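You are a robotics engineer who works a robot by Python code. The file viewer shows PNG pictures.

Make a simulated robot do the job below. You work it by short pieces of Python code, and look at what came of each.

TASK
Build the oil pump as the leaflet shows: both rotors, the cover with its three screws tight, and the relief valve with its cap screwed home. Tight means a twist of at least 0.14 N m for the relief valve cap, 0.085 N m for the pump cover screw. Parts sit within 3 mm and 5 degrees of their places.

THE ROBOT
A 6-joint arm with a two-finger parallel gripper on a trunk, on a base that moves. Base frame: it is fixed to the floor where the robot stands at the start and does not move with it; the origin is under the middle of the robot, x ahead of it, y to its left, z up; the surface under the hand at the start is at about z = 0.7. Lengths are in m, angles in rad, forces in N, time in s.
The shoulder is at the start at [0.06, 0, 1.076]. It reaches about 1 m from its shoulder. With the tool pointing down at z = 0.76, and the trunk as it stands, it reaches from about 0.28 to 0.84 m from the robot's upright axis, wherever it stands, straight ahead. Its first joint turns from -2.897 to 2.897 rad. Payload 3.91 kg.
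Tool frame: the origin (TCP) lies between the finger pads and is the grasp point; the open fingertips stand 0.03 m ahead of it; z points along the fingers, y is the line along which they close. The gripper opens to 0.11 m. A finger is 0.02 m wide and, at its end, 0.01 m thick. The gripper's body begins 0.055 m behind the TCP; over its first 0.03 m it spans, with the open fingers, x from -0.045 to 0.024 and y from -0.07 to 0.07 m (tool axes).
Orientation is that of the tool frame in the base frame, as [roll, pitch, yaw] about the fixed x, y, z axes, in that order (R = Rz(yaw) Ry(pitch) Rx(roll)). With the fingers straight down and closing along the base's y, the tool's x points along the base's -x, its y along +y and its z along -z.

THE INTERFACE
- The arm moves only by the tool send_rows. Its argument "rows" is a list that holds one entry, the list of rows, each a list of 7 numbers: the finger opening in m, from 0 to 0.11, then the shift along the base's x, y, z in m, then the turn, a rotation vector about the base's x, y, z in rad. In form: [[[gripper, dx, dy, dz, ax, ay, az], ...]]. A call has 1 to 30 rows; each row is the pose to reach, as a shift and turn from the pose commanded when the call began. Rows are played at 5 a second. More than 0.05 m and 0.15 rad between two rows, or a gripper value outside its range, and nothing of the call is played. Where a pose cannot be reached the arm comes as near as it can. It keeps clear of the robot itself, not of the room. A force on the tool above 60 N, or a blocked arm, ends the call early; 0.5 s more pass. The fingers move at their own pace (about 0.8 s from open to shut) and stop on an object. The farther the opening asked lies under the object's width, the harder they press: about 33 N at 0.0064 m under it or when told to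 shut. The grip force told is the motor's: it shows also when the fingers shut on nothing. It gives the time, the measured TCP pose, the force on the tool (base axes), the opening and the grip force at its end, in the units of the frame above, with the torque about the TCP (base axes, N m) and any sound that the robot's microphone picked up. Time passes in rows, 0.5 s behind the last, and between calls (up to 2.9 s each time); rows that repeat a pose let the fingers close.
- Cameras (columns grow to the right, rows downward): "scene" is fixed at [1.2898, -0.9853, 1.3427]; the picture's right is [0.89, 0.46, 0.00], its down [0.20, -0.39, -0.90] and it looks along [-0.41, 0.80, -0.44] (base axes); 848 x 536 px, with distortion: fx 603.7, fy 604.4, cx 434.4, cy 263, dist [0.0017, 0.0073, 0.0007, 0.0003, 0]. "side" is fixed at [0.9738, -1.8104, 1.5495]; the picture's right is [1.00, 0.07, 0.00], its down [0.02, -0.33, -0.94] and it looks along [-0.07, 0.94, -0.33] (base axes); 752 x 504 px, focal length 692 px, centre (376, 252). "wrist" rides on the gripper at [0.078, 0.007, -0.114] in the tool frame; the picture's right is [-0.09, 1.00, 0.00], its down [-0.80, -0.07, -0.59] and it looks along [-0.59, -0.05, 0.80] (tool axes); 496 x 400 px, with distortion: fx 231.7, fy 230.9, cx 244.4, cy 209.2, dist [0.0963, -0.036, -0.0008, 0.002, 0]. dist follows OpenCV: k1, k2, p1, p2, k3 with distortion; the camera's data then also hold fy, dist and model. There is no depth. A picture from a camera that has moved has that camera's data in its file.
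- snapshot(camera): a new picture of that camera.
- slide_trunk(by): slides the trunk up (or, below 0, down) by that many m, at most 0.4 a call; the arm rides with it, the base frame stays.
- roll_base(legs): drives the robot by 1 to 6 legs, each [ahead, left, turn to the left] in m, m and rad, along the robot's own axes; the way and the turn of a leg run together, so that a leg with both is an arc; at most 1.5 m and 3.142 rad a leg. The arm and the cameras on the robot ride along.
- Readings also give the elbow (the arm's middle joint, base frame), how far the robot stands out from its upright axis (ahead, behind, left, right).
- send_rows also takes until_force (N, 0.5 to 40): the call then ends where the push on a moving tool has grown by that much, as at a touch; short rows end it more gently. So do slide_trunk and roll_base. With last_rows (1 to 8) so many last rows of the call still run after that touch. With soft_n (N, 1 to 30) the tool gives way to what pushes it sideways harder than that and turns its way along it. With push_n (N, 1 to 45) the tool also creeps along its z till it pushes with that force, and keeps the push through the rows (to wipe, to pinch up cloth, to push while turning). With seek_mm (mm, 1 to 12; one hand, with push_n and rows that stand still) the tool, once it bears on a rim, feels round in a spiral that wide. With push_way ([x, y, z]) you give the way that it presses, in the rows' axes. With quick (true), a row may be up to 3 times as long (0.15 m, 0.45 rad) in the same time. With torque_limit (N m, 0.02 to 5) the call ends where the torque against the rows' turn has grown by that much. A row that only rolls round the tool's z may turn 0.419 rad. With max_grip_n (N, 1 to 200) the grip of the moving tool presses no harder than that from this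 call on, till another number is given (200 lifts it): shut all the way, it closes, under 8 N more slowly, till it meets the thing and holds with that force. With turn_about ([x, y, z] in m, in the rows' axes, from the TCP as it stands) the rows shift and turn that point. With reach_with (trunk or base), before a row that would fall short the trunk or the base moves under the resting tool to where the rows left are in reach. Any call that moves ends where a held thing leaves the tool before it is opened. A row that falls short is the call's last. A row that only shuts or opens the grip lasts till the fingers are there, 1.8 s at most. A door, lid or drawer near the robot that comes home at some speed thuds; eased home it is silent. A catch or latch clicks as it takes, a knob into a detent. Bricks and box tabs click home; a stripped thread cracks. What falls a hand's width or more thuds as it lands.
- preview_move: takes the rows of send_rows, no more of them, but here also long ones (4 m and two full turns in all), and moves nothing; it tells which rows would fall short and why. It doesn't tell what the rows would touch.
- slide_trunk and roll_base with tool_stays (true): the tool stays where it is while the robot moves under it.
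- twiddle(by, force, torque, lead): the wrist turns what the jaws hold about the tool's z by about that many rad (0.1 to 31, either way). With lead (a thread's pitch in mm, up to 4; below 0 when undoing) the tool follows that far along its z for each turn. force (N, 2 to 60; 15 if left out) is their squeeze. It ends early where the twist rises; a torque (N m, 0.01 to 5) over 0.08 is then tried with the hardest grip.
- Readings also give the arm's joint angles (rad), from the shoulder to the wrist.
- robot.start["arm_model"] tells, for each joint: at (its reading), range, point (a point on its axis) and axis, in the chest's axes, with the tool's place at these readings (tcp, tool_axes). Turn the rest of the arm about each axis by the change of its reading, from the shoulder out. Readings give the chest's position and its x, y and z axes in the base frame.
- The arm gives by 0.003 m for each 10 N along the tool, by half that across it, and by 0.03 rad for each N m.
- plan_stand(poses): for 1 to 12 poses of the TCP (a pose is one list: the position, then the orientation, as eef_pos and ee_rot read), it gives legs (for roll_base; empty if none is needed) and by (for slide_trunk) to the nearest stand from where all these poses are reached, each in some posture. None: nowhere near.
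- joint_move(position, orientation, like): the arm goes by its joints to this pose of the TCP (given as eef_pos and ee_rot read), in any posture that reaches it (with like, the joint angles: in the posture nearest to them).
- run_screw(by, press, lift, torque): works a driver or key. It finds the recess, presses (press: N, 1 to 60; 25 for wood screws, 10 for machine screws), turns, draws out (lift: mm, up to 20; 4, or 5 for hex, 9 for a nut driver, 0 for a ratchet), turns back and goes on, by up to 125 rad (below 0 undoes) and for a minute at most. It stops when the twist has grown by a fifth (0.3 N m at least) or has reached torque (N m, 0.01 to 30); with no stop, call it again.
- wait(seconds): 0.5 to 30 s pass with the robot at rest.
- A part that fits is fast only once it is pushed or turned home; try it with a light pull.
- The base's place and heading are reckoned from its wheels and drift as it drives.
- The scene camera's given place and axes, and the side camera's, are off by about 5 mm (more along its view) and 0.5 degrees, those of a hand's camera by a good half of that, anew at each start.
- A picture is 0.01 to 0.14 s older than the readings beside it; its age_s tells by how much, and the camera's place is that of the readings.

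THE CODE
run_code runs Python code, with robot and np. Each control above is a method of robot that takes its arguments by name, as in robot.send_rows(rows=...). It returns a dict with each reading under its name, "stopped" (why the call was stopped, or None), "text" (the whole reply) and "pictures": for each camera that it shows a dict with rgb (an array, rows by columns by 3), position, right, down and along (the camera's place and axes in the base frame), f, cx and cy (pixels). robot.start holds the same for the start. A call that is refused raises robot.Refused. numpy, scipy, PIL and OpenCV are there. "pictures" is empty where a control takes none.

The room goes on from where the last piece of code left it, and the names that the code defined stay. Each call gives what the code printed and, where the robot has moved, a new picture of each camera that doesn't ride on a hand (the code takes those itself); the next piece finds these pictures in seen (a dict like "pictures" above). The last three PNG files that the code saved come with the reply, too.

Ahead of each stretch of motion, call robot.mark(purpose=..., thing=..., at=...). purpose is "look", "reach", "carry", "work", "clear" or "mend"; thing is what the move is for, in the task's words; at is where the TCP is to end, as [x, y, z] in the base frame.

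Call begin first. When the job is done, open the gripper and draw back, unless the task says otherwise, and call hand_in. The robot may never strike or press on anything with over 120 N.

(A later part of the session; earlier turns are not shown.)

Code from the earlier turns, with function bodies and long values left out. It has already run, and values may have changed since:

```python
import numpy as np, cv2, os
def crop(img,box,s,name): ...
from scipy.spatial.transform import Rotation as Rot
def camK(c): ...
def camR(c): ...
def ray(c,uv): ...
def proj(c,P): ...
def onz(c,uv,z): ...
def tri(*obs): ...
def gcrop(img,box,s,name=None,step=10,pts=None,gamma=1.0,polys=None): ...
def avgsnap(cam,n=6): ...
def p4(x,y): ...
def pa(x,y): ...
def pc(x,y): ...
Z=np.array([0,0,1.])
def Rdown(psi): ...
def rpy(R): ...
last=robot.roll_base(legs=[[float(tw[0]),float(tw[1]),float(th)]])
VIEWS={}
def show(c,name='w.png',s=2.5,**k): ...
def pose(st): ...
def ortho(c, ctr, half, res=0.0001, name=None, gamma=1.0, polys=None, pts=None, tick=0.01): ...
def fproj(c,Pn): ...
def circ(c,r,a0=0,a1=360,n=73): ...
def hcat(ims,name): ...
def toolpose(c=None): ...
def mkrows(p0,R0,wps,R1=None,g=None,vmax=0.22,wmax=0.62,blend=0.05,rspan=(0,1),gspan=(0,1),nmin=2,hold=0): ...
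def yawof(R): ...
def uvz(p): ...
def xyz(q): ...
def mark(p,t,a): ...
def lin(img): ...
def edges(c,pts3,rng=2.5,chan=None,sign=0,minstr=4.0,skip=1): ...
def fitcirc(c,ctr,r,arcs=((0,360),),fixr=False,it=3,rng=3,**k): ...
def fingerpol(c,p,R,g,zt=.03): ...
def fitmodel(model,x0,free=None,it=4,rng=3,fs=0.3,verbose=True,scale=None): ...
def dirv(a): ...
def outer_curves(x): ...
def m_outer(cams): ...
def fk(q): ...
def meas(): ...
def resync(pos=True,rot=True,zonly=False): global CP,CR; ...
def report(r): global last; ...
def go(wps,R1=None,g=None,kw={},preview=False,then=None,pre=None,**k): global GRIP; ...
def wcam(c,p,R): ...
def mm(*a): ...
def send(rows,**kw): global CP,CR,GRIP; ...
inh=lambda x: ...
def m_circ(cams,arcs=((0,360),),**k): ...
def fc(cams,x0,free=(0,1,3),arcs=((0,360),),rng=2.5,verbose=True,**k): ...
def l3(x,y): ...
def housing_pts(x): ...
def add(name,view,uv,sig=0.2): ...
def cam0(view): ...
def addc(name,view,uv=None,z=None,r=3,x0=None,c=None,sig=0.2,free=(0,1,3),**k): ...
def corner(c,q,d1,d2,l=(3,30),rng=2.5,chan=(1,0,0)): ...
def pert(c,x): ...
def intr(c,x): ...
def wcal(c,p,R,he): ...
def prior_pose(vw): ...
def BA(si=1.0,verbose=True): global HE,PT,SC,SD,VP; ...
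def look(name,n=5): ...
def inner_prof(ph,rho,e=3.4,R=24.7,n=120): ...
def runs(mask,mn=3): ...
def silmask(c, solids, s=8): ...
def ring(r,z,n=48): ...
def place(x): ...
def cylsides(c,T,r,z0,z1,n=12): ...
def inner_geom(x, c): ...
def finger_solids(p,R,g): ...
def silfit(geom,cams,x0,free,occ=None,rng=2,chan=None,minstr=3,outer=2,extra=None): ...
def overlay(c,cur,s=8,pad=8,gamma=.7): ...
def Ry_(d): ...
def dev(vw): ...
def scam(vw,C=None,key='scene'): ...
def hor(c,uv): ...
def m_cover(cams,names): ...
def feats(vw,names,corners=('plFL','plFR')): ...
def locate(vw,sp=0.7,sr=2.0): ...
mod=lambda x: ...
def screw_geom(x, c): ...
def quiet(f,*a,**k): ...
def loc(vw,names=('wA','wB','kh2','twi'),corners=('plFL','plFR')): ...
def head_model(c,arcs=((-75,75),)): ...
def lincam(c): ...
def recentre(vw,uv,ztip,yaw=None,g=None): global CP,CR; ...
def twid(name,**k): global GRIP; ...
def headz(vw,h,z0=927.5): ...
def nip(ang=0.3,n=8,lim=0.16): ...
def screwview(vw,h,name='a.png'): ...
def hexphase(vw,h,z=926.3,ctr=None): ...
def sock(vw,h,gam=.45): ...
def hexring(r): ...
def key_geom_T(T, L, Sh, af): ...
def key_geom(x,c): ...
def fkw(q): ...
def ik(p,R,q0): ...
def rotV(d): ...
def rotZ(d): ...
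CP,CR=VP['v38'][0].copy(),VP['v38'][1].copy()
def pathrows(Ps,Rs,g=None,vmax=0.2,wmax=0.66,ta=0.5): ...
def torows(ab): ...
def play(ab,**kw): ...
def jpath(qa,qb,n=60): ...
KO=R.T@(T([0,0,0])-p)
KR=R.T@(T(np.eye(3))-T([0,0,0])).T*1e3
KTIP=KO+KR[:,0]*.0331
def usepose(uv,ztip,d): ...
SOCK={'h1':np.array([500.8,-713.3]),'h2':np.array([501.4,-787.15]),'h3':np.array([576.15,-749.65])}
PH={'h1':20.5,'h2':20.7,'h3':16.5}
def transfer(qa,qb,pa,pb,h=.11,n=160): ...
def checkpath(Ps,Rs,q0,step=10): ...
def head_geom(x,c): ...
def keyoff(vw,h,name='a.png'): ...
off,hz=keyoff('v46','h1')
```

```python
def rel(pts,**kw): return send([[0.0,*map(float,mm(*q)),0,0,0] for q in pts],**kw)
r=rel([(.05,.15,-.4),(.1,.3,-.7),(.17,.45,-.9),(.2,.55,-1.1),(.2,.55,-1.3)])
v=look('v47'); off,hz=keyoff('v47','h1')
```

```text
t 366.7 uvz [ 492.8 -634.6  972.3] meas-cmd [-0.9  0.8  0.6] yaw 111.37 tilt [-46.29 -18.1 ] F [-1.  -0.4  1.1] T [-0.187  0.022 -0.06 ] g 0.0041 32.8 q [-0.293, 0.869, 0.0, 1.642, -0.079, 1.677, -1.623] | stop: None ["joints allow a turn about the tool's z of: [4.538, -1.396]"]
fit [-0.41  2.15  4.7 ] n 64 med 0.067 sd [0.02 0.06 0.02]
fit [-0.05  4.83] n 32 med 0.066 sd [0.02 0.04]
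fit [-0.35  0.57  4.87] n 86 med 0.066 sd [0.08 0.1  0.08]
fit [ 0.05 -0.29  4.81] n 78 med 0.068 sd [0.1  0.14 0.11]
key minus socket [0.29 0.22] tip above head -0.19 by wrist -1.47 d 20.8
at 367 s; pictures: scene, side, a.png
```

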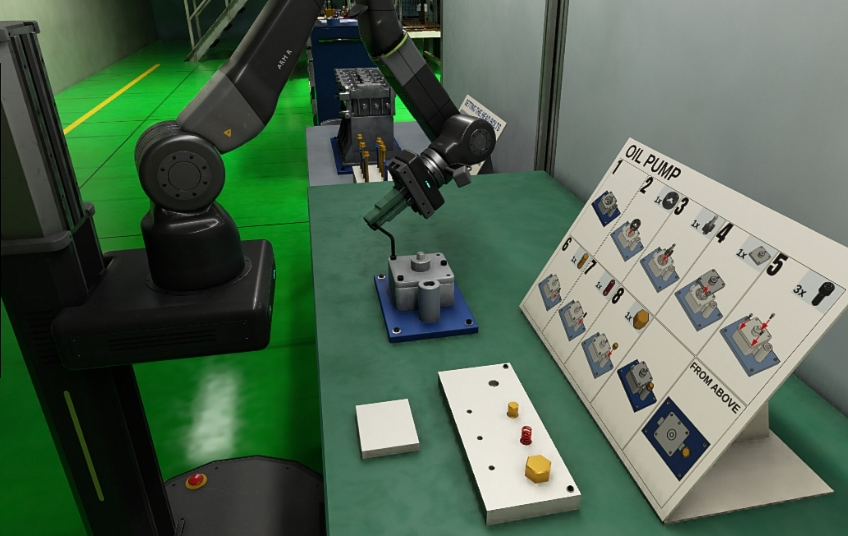

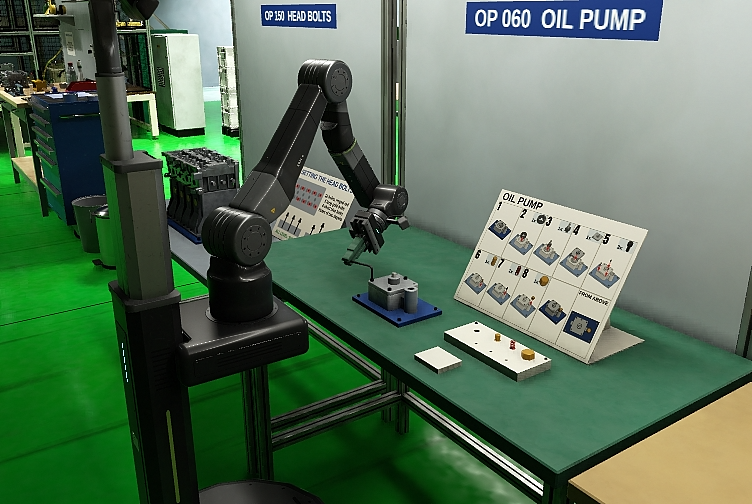

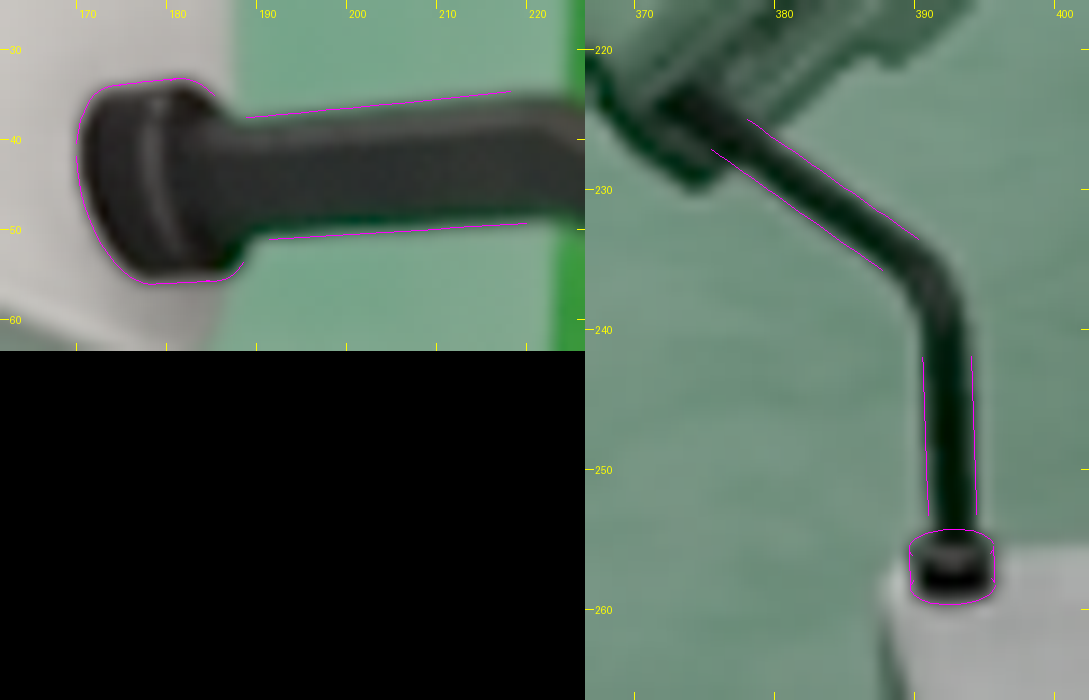

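```python
def keyrows(pts):
    a=CR@KTIP; out=[]
    for du,dv,dz,dy in pts:
        out.append([0.0,*map(float,mm(du,dv,dz)+a-rotZ(dy)@a),0.,0.,float(np.radians(dy))])
    return out
def wrench():
    a=CR@KTIP; Fm=np.array(last.get('mean force',last['ft_force'])); Tm=np.array(last['torque'])
    # least squares: force at the tip plus a twist about the upright
    Sx=np.array([[0,-a[2],a[1]],[a[2],0,-a[0]],[-a[1],a[0],0]])
    A=np.r_[np.c_[np.eye(3),np.zeros(3)]/.5,np.c_[Sx,Z]/.02]; x=np.linalg.lstsq(A,np.r_[Fm/.5,Tm/.02],rcond=None)[0]
    print('tip force',uvz(x[:3]).round(2),'twist',x[3].round(3)); return x
r=send(keyrows([(-.15,-.1,0,1),(-.3,-.2,0,3),(-.3,-.2,0,5),(-.3,-.2,0,3),(-.3,-.2,0,0),(-.3,-.2,0,-3),(-.3,-.2,0,-5)])); wrench()
v=look('v48'); off,hz=keyoff('v48','h1')
```

```text
t 368.5 uvz [ 500.  -634.9  971.9] meas-cmd [-0.3  0.3  0.2] yaw 106.4 tilt [-47.63 -13.87] F [ 0.5 -0.9 -0.1] T [-0.033  0.039 -0.01 ] g 0.0041 32.3 q [-0.255, 0.878, 0.0, 1.606, -0.033, 1.705, -1.599] | stop: None ["joints allow a turn about the tool's z of: [4.538, -1.396]"]
tip force [-0.25 -0.93 -0.12] twist 0.01
fit [-0.65  1.92  4.71] n 65 med 0.068 sd [0.02 0.06 0.02]
fit [0.03 4.83] n 31 med 0.051 sd [0.02 0.04]
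fit [-0.35  0.57  4.87] n 86 med 0.066 sd [0.08 0.1  0.08]
fit [-0.04 -0.26  4.74] n 75 med 0.101 sd [0.1  0.17 0.12]
key minus socket [0.32 0.14] tip above head -0.62 by wrist -1.71 d 15.8
at 368 s; pictures: scene, side, a.png
```

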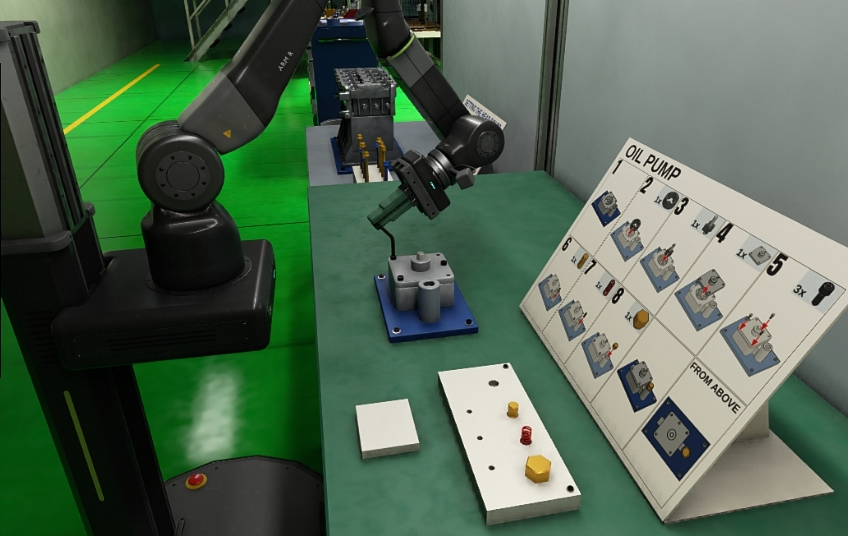

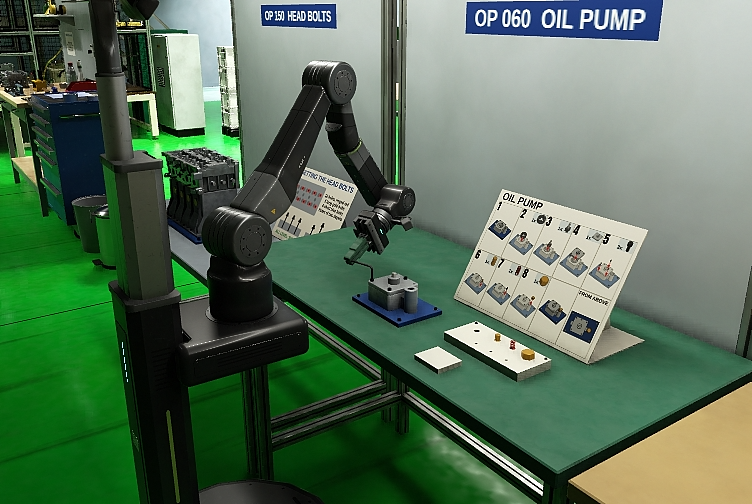

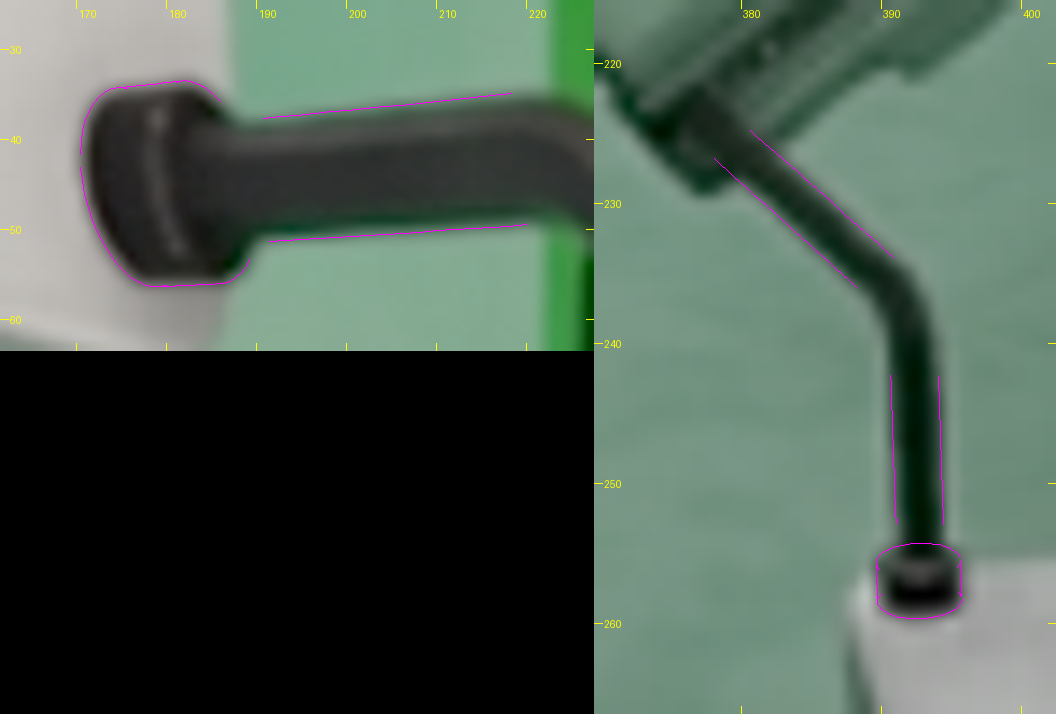

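```python
r=send(keyrows([(-.05*i,-.04*i,-.6*i,0) for i in range(1,7)]),until_force=3); wrench()
v=look('v49'); off,hz=keyoff('v49','h1')
```

```text
t 370.1 uvz [ 499.4 -635.9  970.4] meas-cmd [-0.6 -0.4  2.3] yaw 106.44 tilt [-47.59 -13.85] F [-0.5  1.2 -0.2] T [0.034 0.011 0.05 ] g 0.0041 32.8 q [-0.255, 0.88, 0.0, 1.607, -0.033, 1.698, -1.6] | stop: stopped in row 6: the force on the tool changed by as much as was asked; the commanded pose now lies on the row's line, as far along as the tool got ["joints allow a turn about the tool's z of: [4.538, -1.396]", "stopped in row 6: the force on the tool changed by as much as was asked; the commanded pose now lies on the row's line, as far along as the tool got"]
tip force [-0.34  1.    0.07] twist 0.076
fit [-1.    2.07  4.69] n 65 med 0.075 sd [0.02 0.06 0.02]
fit [0.02 4.86] n 28 med 0.066 sd [0.03 0.04]
fit [-0.35  0.57  4.87] n 86 med 0.066 sd [0.08 0.1  0.08]
fit [ 0.28 -0.44  4.78] n 70 med 0.068 sd [0.11 0.17 0.12]
key minus socket [ 0.21 -0.03] tip above head -2.6 by wrist -3.65 d 15.9
at 370 s; pictures: scene, side, a.png
```

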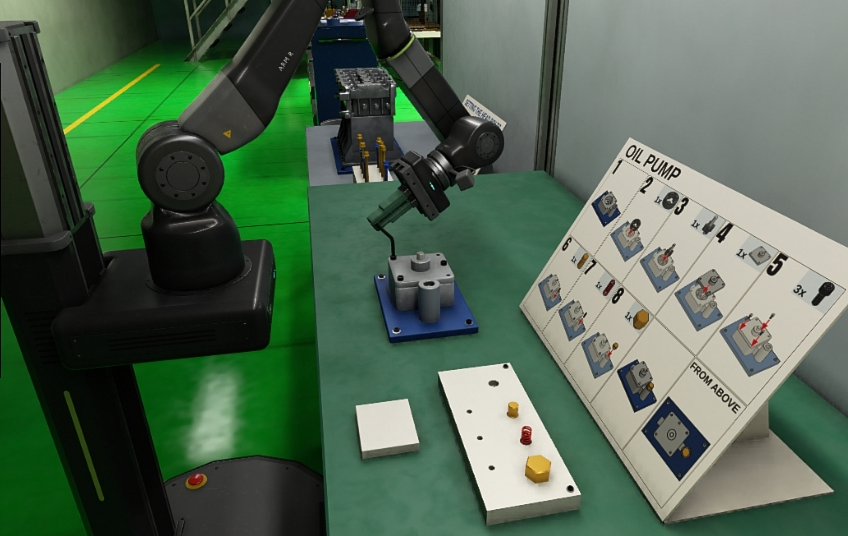

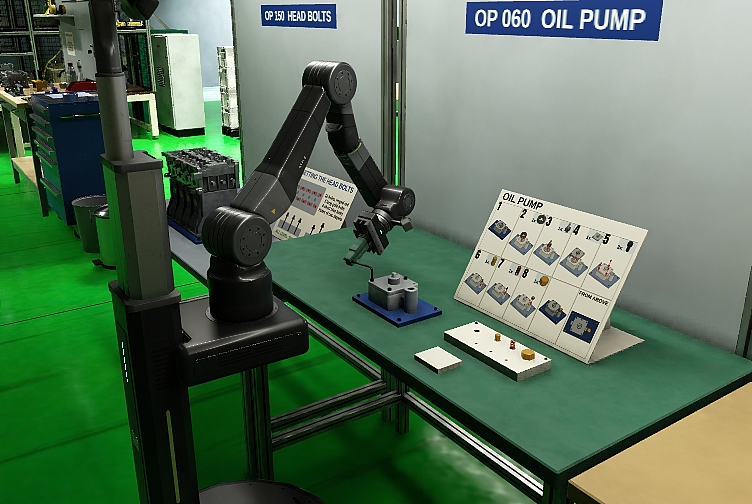

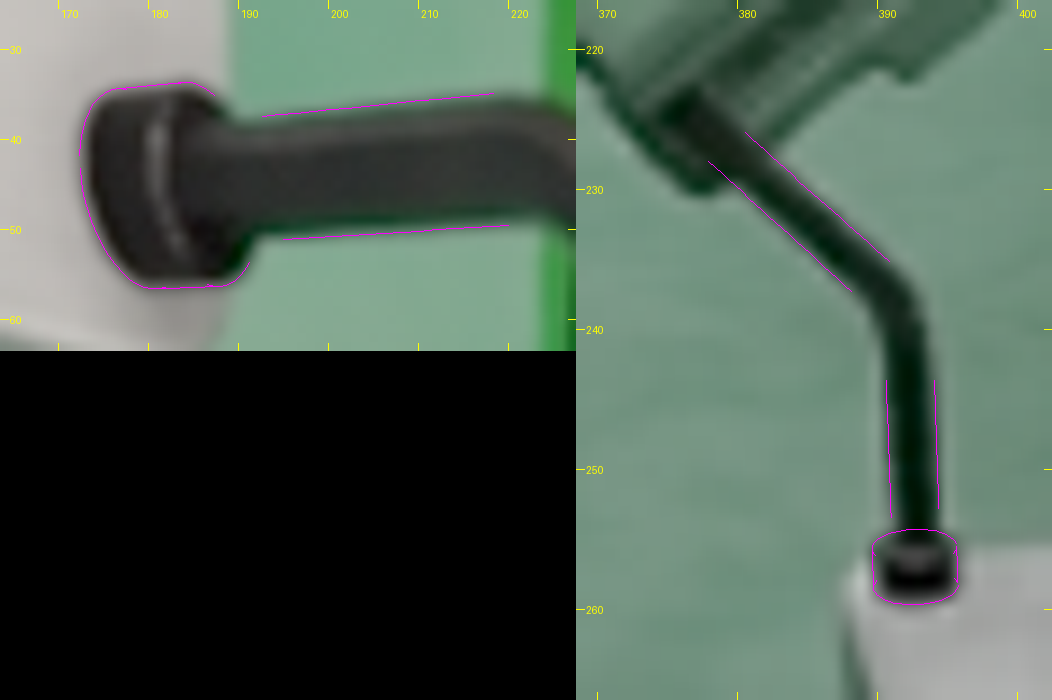

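```python
def kturn(deg,n=None,dz=0,**kw):
    n=n or max(3,int(abs(deg)/2.5))
    r=send(keyrows([(0,0,dz*min(1,(i+1)/2),deg*(i+1)/n) for i in range(n)]),**kw); return wrench()
a=CR@KTIP; mark('work','pump cover screw',CP+a-rotZ(-25)@a)
x=kturn(-15,dz=-.3)
v=look('v50'); off,hz=keyoff('v50','h1')
```

```text
t 371.6 uvz [ 520.1 -637.8  970.9] meas-cmd [0.3 0.5 0.8] yaw 91.37 tilt [-49.59  -1.03] F [-1.7 -0.7 -1.8] T [0.106 0.004 0.02 ] g 0.0041 32.8 q [-0.148, 0.908, 0.0, 1.506, 0.105, 1.77, -1.496] | stop: None ["joints allow a turn about the tool's z of: [4.363, -1.396]"]
tip force [-1.25 -0.75 -1.88] twist 0.101
fit [-0.91  1.71  4.72] n 65 med 0.067 sd [0.02 0.06 0.02]
fit [0.08 4.84] n 30 med 0.061 sd [0.02 0.04]
fit [-0.35  0.57  4.87] n 86 med 0.066 sd [0.08 0.1  0.08]
fit [ 0.31 -0.56  4.88] n 89 med 0.104 sd [0.1  0.45 0.13]
key minus socket [ 0.27 -0.03] tip above head -2.51 by wrist -3.09 d 0.9
at 372 s; pictures: scene, side, a.png
```

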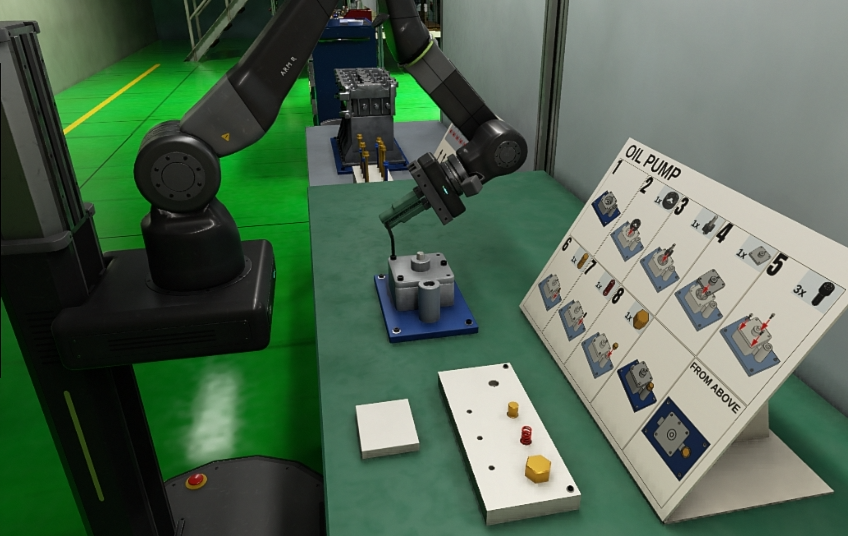

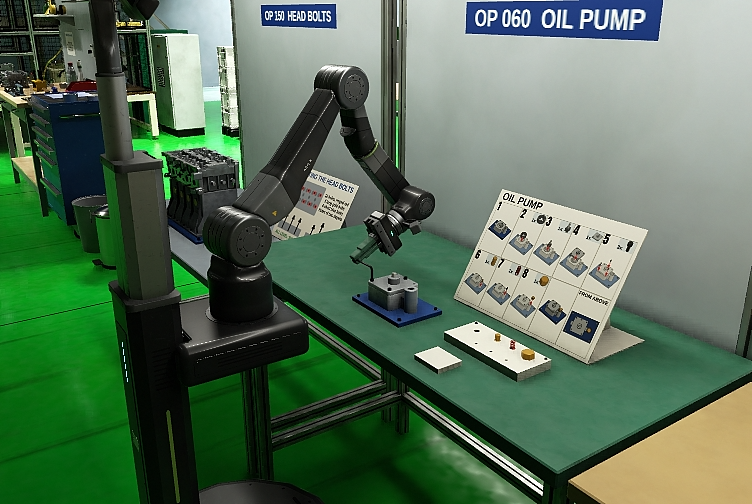

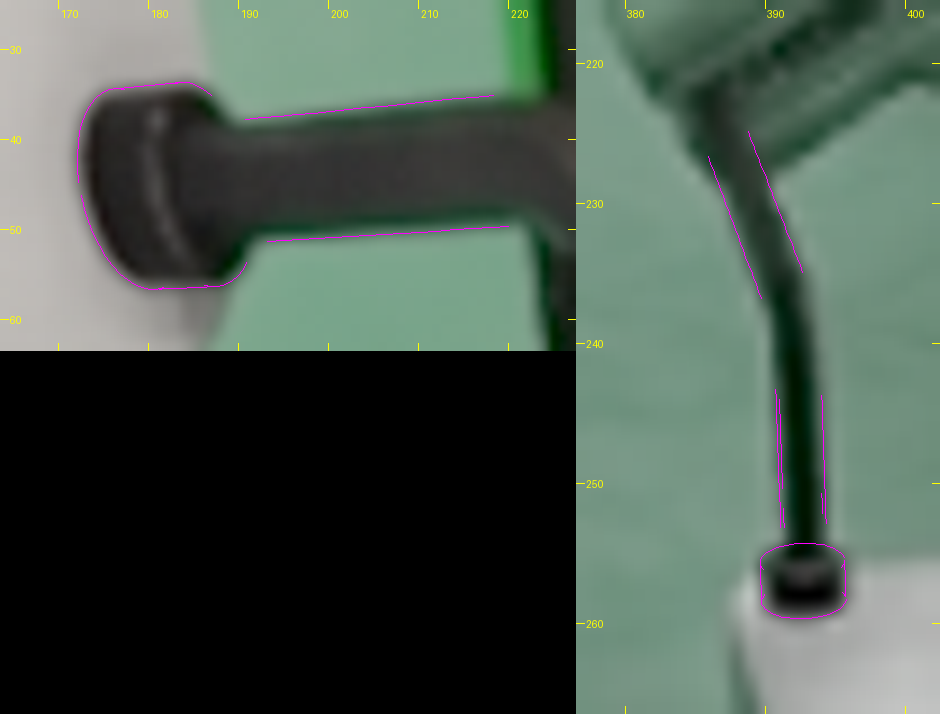

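```python
x=kturn(-15,dz=-.6)
v=look('v51'); off,hz=keyoff('v51','h1')
def keyinhand(vw):
    v=VIEWS[vw]; p,R=prior_pose(vw); w=wcal(v['wrist'],p,R,HE)
    T=lambda L:p+(KO+np.asarray(L,float)@KR.T/1e3)@R.T
    return gcrop(w['rgb'],(160,20,270,200),5,gamma=.5,polys=[fproj(w,q) for q in key_geom_T(T,92,33.1,4.85)[1][:12]])
hcat([keyinhand('v43'),keyinhand('v51')],'b.png')
```

```text
t 373.2 uvz [ 538.5 -644.8  969.3] meas-cmd [-0.4  1.2 -0.2] yaw 76.26 tilt [-48.27  12.01] F [-2.2  3.2  2.4] T [0.053 0.034 0.09 ] g 0.0041 32.7 q [-0.038, 0.929, 0.0, 1.431, 0.243, 1.81, -1.382] | stop: None ["joints allow a turn about the tool's z of: [4.363, -1.571]"]
tip force [-0.77  3.12  1.27] twist 0.263
fit [-0.87  0.44  4.74] n 63 med 0.051 sd [0.02 0.06 0.02]
fit [-0.02  4.88] n 30 med 0.074 sd [0.03 0.04]
fit [-0.35  0.57  4.87] n 86 med 0.066 sd [0.08 0.1  0.08]
fit [0.69 2.44 4.73] n 99 med 0.178 sd [0.1  0.54 0.14]
key minus socket [0.05 0.07] tip above head -0.69 by wrist -3.0 d -14.2
at 373 s; pictures: scene, side, a.png, b.png
```

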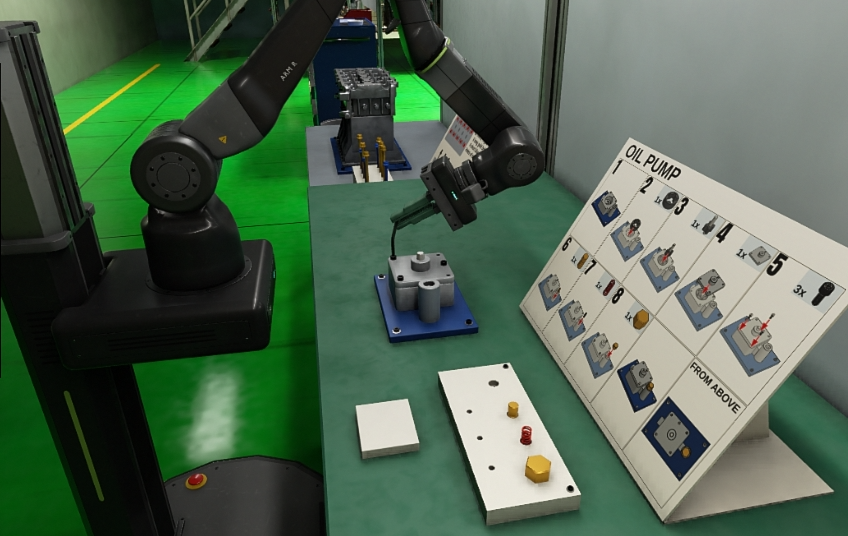

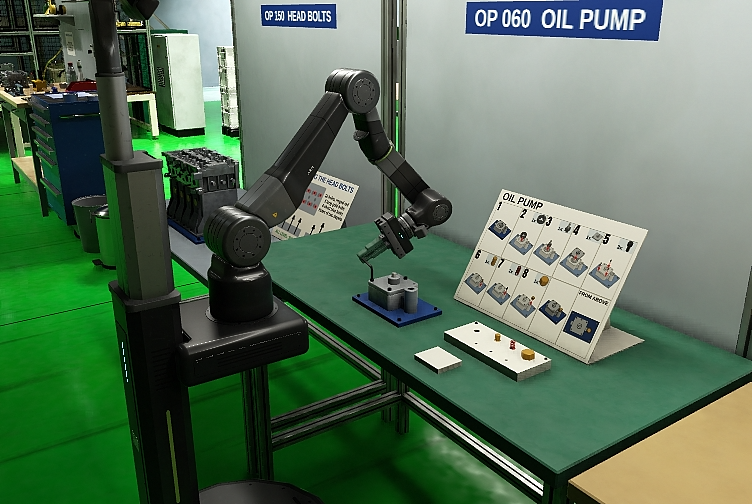

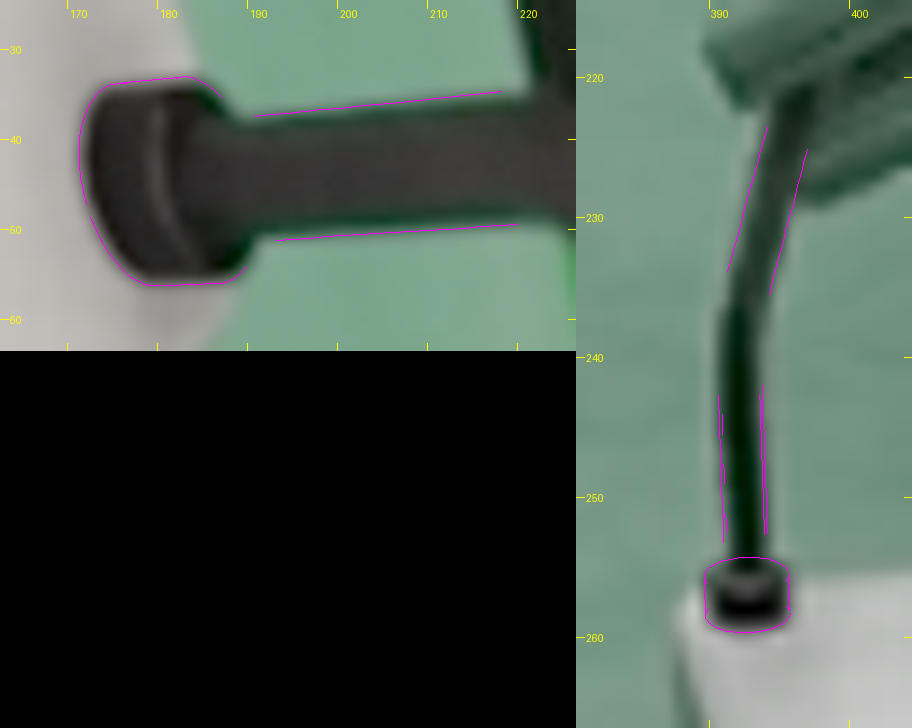

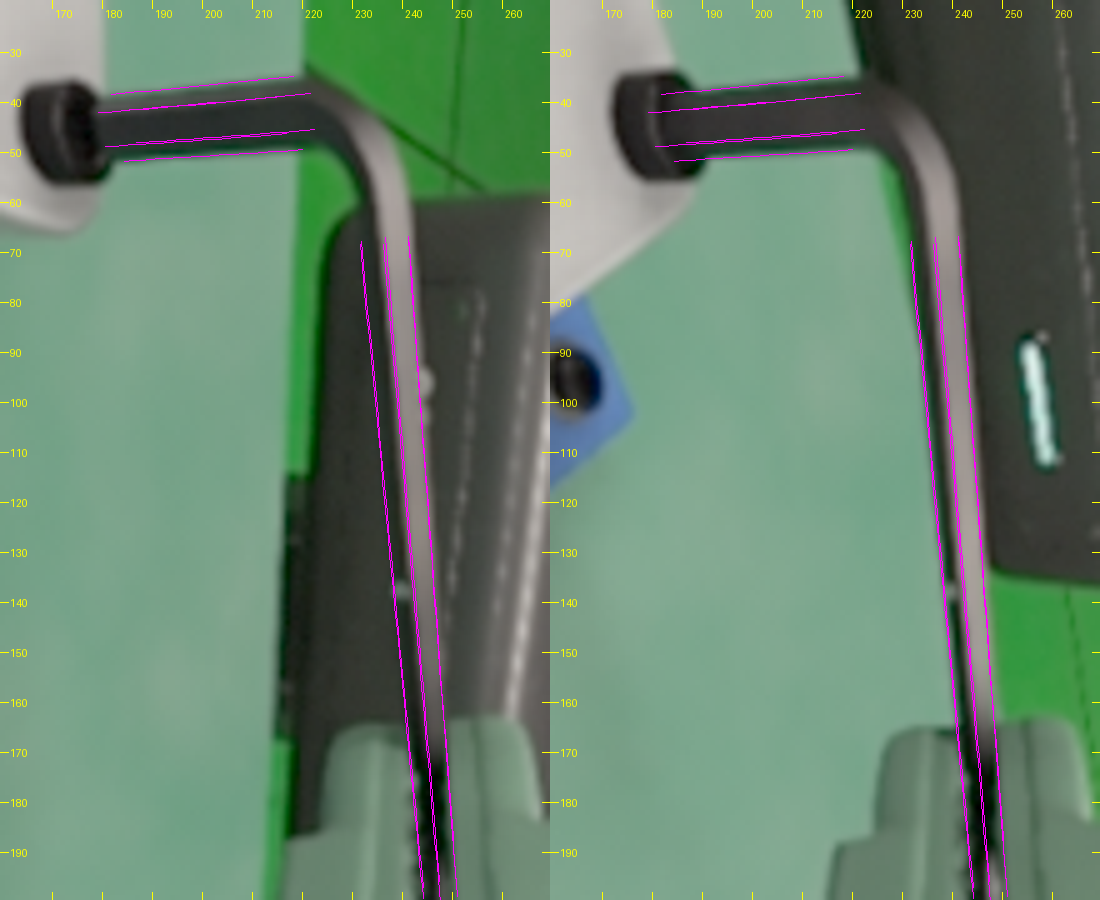

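```python
def keypath(wps,d1,blend=0.012,vmax=0.07,wmax=0.45,rspan=(.15,.85)):
    """key tip through waypoints (uvz mm), turning to d1 on the way"""
    tip0=CP+CR@KTIP; R1=usepose((0,0),0,d1)[1]
    rows=mkrows(tip0,CR,[mm(q) for q in wps],R1,vmax=vmax,wmax=wmax,blend=blend,rspan=rspan)
    a=CR@KTIP
    return [[r[0],*map(float,np.array(r[1:4])+a-Rot.from_rotvec(r[4:]).apply(a)),*r[4:]] for r in rows]
def keyout():
    r=send(keyrows([(0,.3,.2,3),(0,.5,.5,6),(0,.5,1.5,7),(0,.5,3,7),(0,.5,5,7)]),until_force=6); wrench(); return r
mark('clear','pump cover screw',CP+0.005*Z)
r=keyout()
if not r['stopped']:
    t0=uvz(CP+CR@KTIP)*1e3
    mark('carry','hex key',usepose(SOCK['h3'],923.7,PH['h3'])[0])
    send(keypath([t0+[0,0,15],[545,-716,945],[*(SOCK['h3']-[.2,.3]),942],[*(SOCK['h3']-[.2,.3]),930]],PH['h3']))
    v=look('v52'); off,hz=keyoff('v52','h3'); keyinhand('v52').save('b.png')
```

```text
t 374.7 uvz [ 529.9 -641.1  974.7] meas-cmd [-0.3  0.2  0.2] yaw 83.12 tilt [-49.25   6.1 ] F [ 0.4 -0.7 -0.2] T [ 0.022 -0.005  0.   ] g 0.0041 33.3 q [-0.087, 0.909, 0.0, 1.463, 0.178, 1.803, -1.433] | stop: None ["joints allow a turn about the tool's z of: [4.363, -1.571]"]
tip force [ 0.06 -0.41 -0.43] twist -0.016
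t 377.2 uvz [ 573.8 -671.2  975.5] meas-cmd [-0.6 -0.1  0.1] yaw 106.69 tilt [-47.72 -14.17] F [-0.1  0.1  0.2] T [0.   0.   0.04] g 0.0041 33.1 q [-0.161, 0.969, 0.0, 1.381, -0.124, 1.836, -1.676] | stop: None ["joints allow a turn about the tool's z of: [4.538, -1.222]"]
fit [-0.87  1.76  4.7 ] n 65 med 0.076 sd [0.02 0.06 0.02]
fit [-0.02  4.94] n 36 med 0.162 sd [0.03 0.05]
fit [-0.02  0.49  4.74] n 82 med 0.048 sd [0.08 0.11 0.07]
fit [ 0.27 -0.37  4.35] n 80 med 0.072 sd [0.08 0.15 0.11]
key minus socket [-0.44  0.65] tip above head 2.88 by wrist 1.98 d 16.3
at 377 s; pictures: scene, side, a.png, b.png
```

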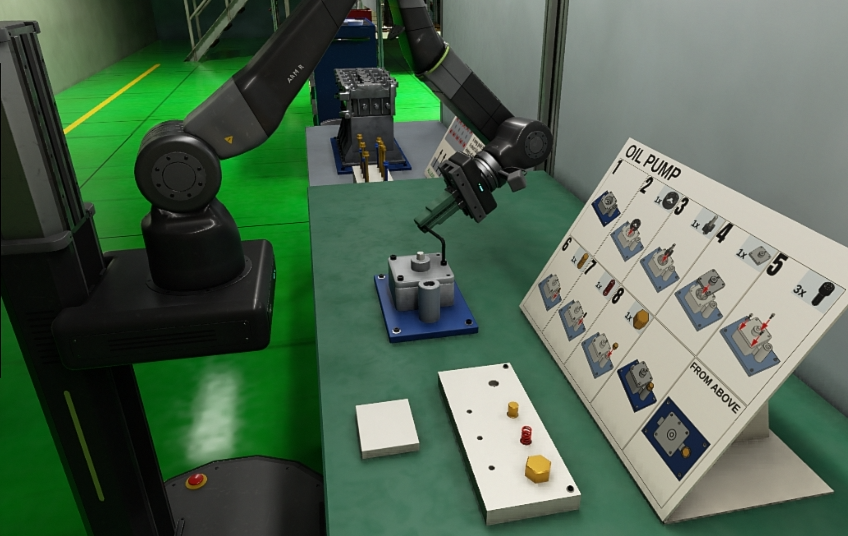

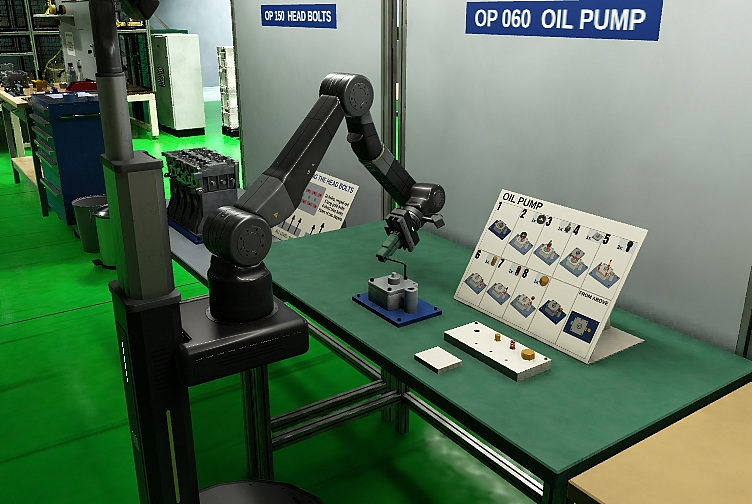

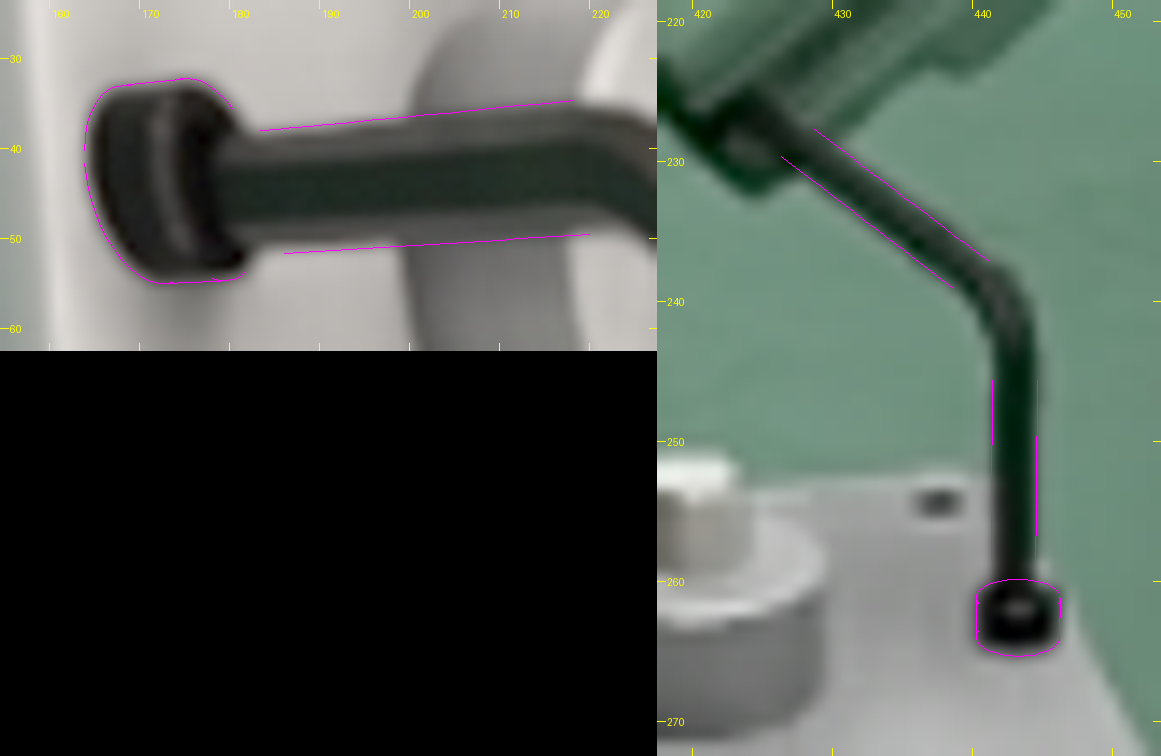

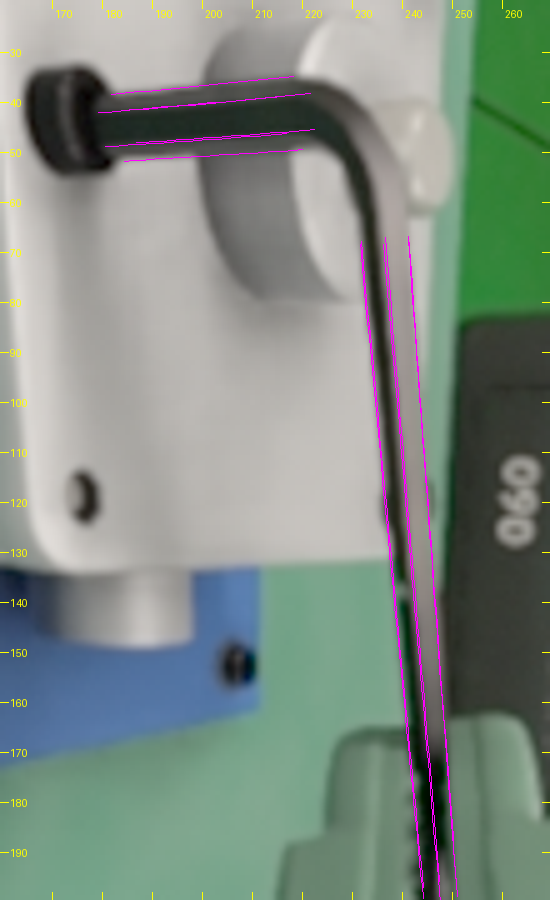

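```python
def keyin(off,hz,h,nm):
    du,dv=-(off[0]-.15)*.9,-off[1]*.85; z=-hz-.9
    pts=[(du*.7,dv*.7,z*.3,0),(du,dv,z*.6,1),(du,dv,z*.85,2.5),(du+.35,dv,z,3.5),(du,dv+.35,z,2),(du-.35,dv,z,0),(du,dv-.35,z,-2),(du,dv,z,-3)]
    send(keyrows(pts)); x=wrench()
    if x[2]<1.0:
        send(keyrows([(0,0,-.6*i,0) for i in range(1,6)]),until_force=3); wrench()
    look(nm); return keyoff(nm,h)
off,hz=keyin(off,hz,'h3','v53')
```

```text
t 379.1 uvz [ 580.8 -671.9  971.7] meas-cmd [ 1.8 -0.3  0.1] yaw 103.78 tilt [-48.14 -11.97] F [-0.2  1.4  4. ] T [-0.209  0.027  0.   ] g 0.0041 32.5 q [-0.145, 0.984, 0.0, 1.349, -0.099, 1.85, -1.644] | stop: None ["joints allow a turn about the tool's z of: [4.538, -1.222]"]
tip force [-0.29  1.6   3.66] twist 0.027
fit [-0.6   1.27  4.7 ] n 63 med 0.087 sd [0.02 0.07 0.02]
fit [-0.21  4.9 ] n 30 med 0.161 sd [0.04 0.07]
fit [-0.02  0.49  4.74] n 82 med 0.048 sd [0.08 0.11 0.07]
fit [ 1.36 -0.04  4.95] n 78 med 0.097 sd [0.09 0.18 0.12]
key minus socket [ 2.83 -0.47] tip above head -0.19 by wrist -0.93 d 13.4
at 379 s; pictures: scene, side, a.png
```

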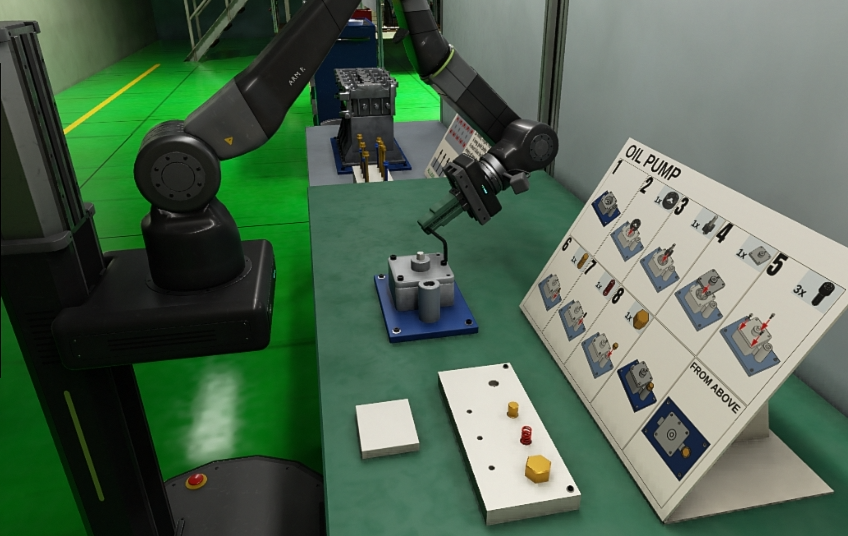

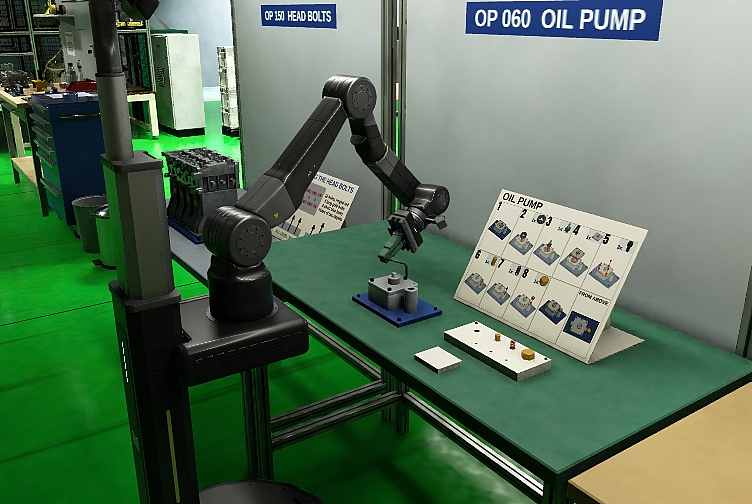

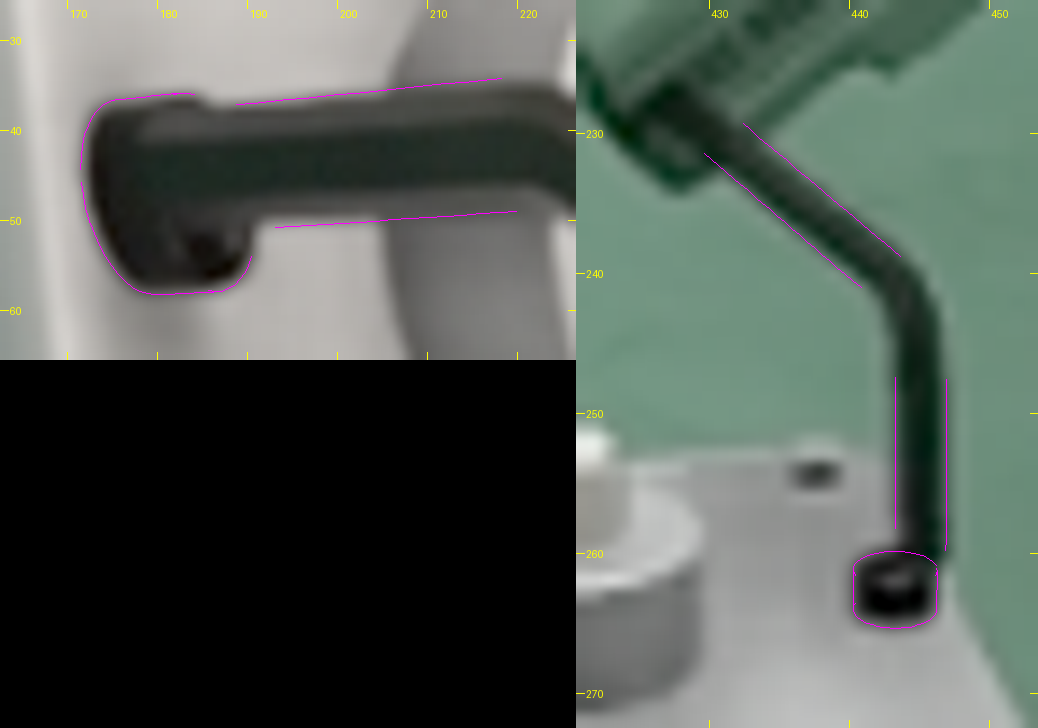

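```python
send(keyrows([(-.4*i,.08*i,.35,0) for i in range(1,6)])); wrench()
look('v54'); off,hz=keyoff('v54','h3'); keyinhand('v54').save('b.png')
```

```text
t 380.2 uvz [ 578.1 -672.2  972.1] meas-cmd [ 1.1 -1.   0.1] yaw 103.93 tilt [-48.11 -12.12] F [1.3 0.5 2.3] T [-0.231 -0.032  0.04 ] g 0.0041 32.9 q [-0.145, 0.981, 0.0, 1.358, -0.098, 1.845, -1.644] | stop: None ["joints allow a turn about the tool's z of: [4.538, -1.222]"]
tip force [1.06 0.17 2.88] twist -0.043
fit [-0.99  2.29  4.66] n 65 med 0.088 sd [0.02 0.06 0.02]
fit [-0.17  4.99] n 31 med 0.246 sd [0.05 0.08]
fit [-0.02  0.49  4.74] n 82 med 0.048 sd [0.08 0.11 0.07]
fit [ 2.51 -0.54  5.03] n 77 med 0.126 sd [0.1  0.18 0.13]
key minus socket [1.86 0.28] tip above head -0.28 by wrist -1.53 d 13.5
at 380 s; pictures: scene, side, a.png, b.png
```

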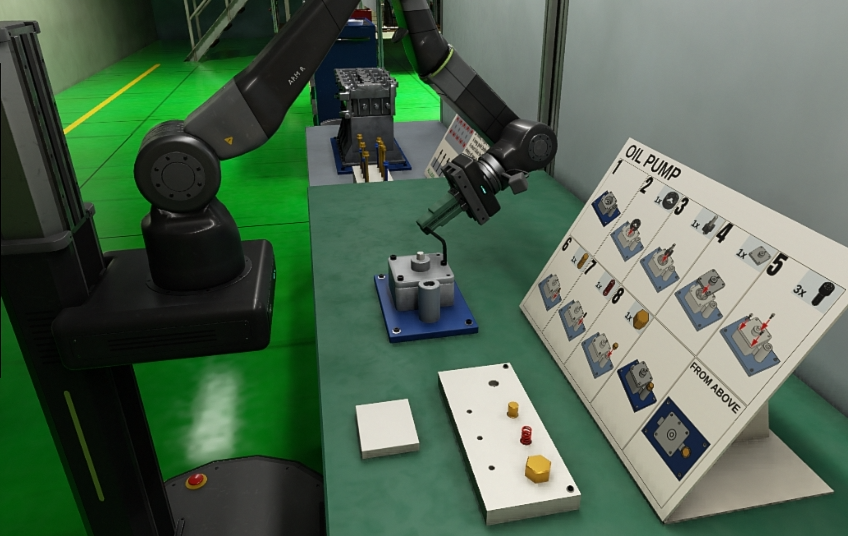

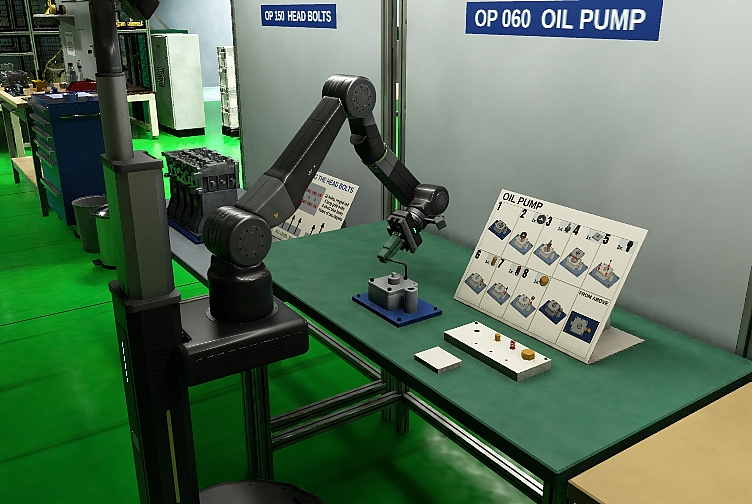

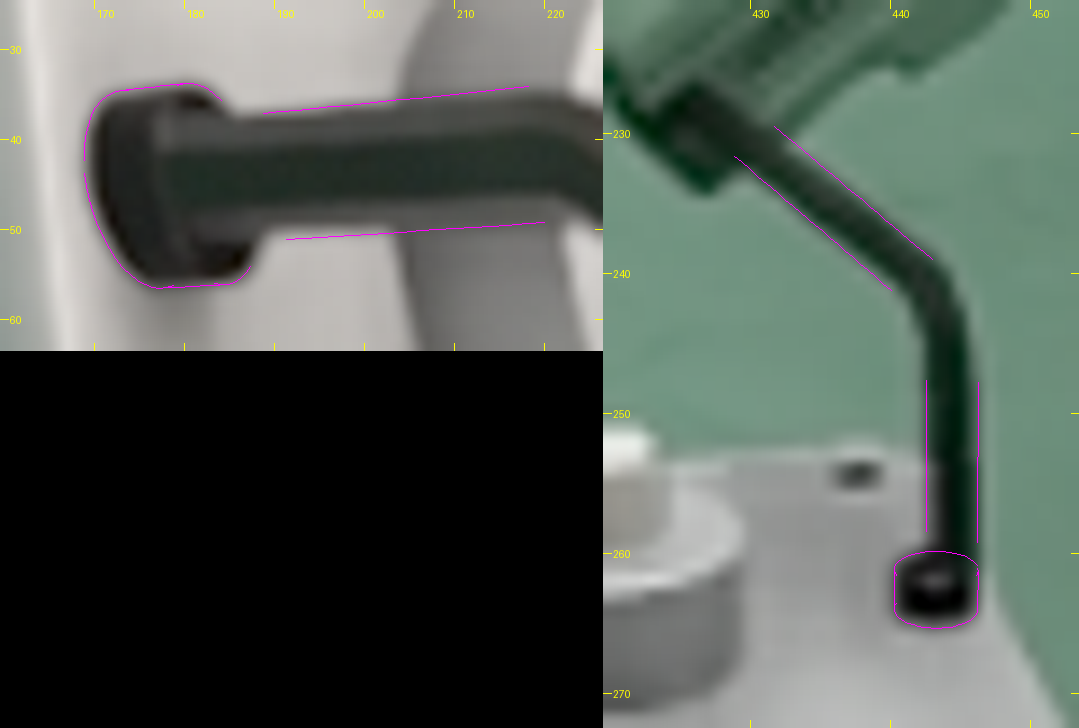

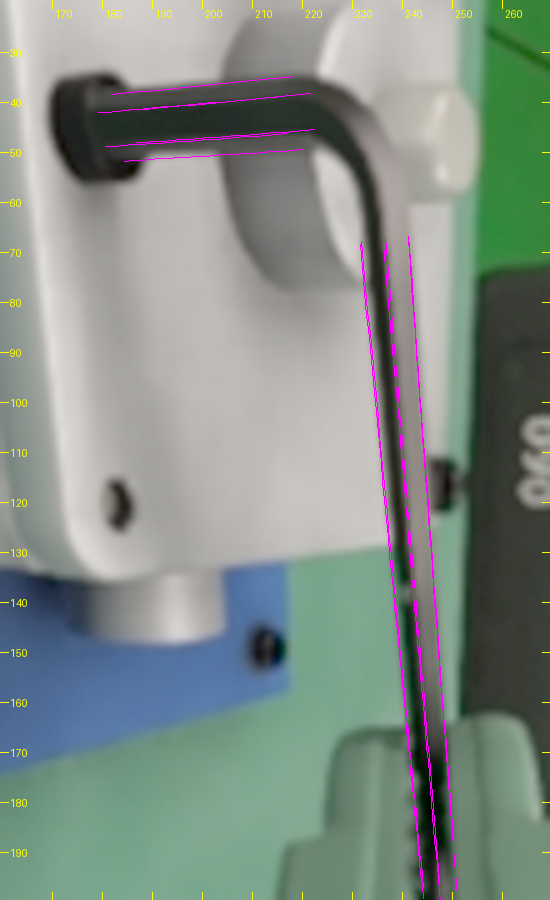

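```python
send(keyrows([(0,0,.6,0)]+[(-.4*i,-.06*i,.7,0) for i in range(1,5)])); wrench()
look('v55'); off,hz=keyoff('v55','h3')
```

```text
t 381.4 uvz [ 577.6 -671.4  972.5] meas-cmd [ 2.2  0.1 -0.2] yaw 103.77 tilt [-48.16 -11.8 ] F [ 0.1  0.8 -0.7] T [-0.02  -0.009  0.03 ] g 0.0041 33.2 q [-0.145, 0.977, 0.0, 1.361, -0.094, 1.845, -1.648] | stop: None ["joints allow a turn about the tool's z of: [4.538, -1.222]"]
tip force [0.18 0.28 0.19] twist 0.017
fit [-1.05  1.54  4.69] n 64 med 0.091 sd [0.02 0.07 0.02]
fit [-0.12  5.  ] n 33 med 0.224 sd [0.05 0.09]
fit [-0.02  0.49  4.74] n 82 med 0.048 sd [0.08 0.11 0.07]
fit [ 2.25 -0.2   4.98] n 78 med 0.103 sd [0.09 0.18 0.13]
key minus socket [0.5  0.87] tip above head 0.31 by wrist -0.54 d 13.4
at 381 s; pictures: scene, side, a.png
```

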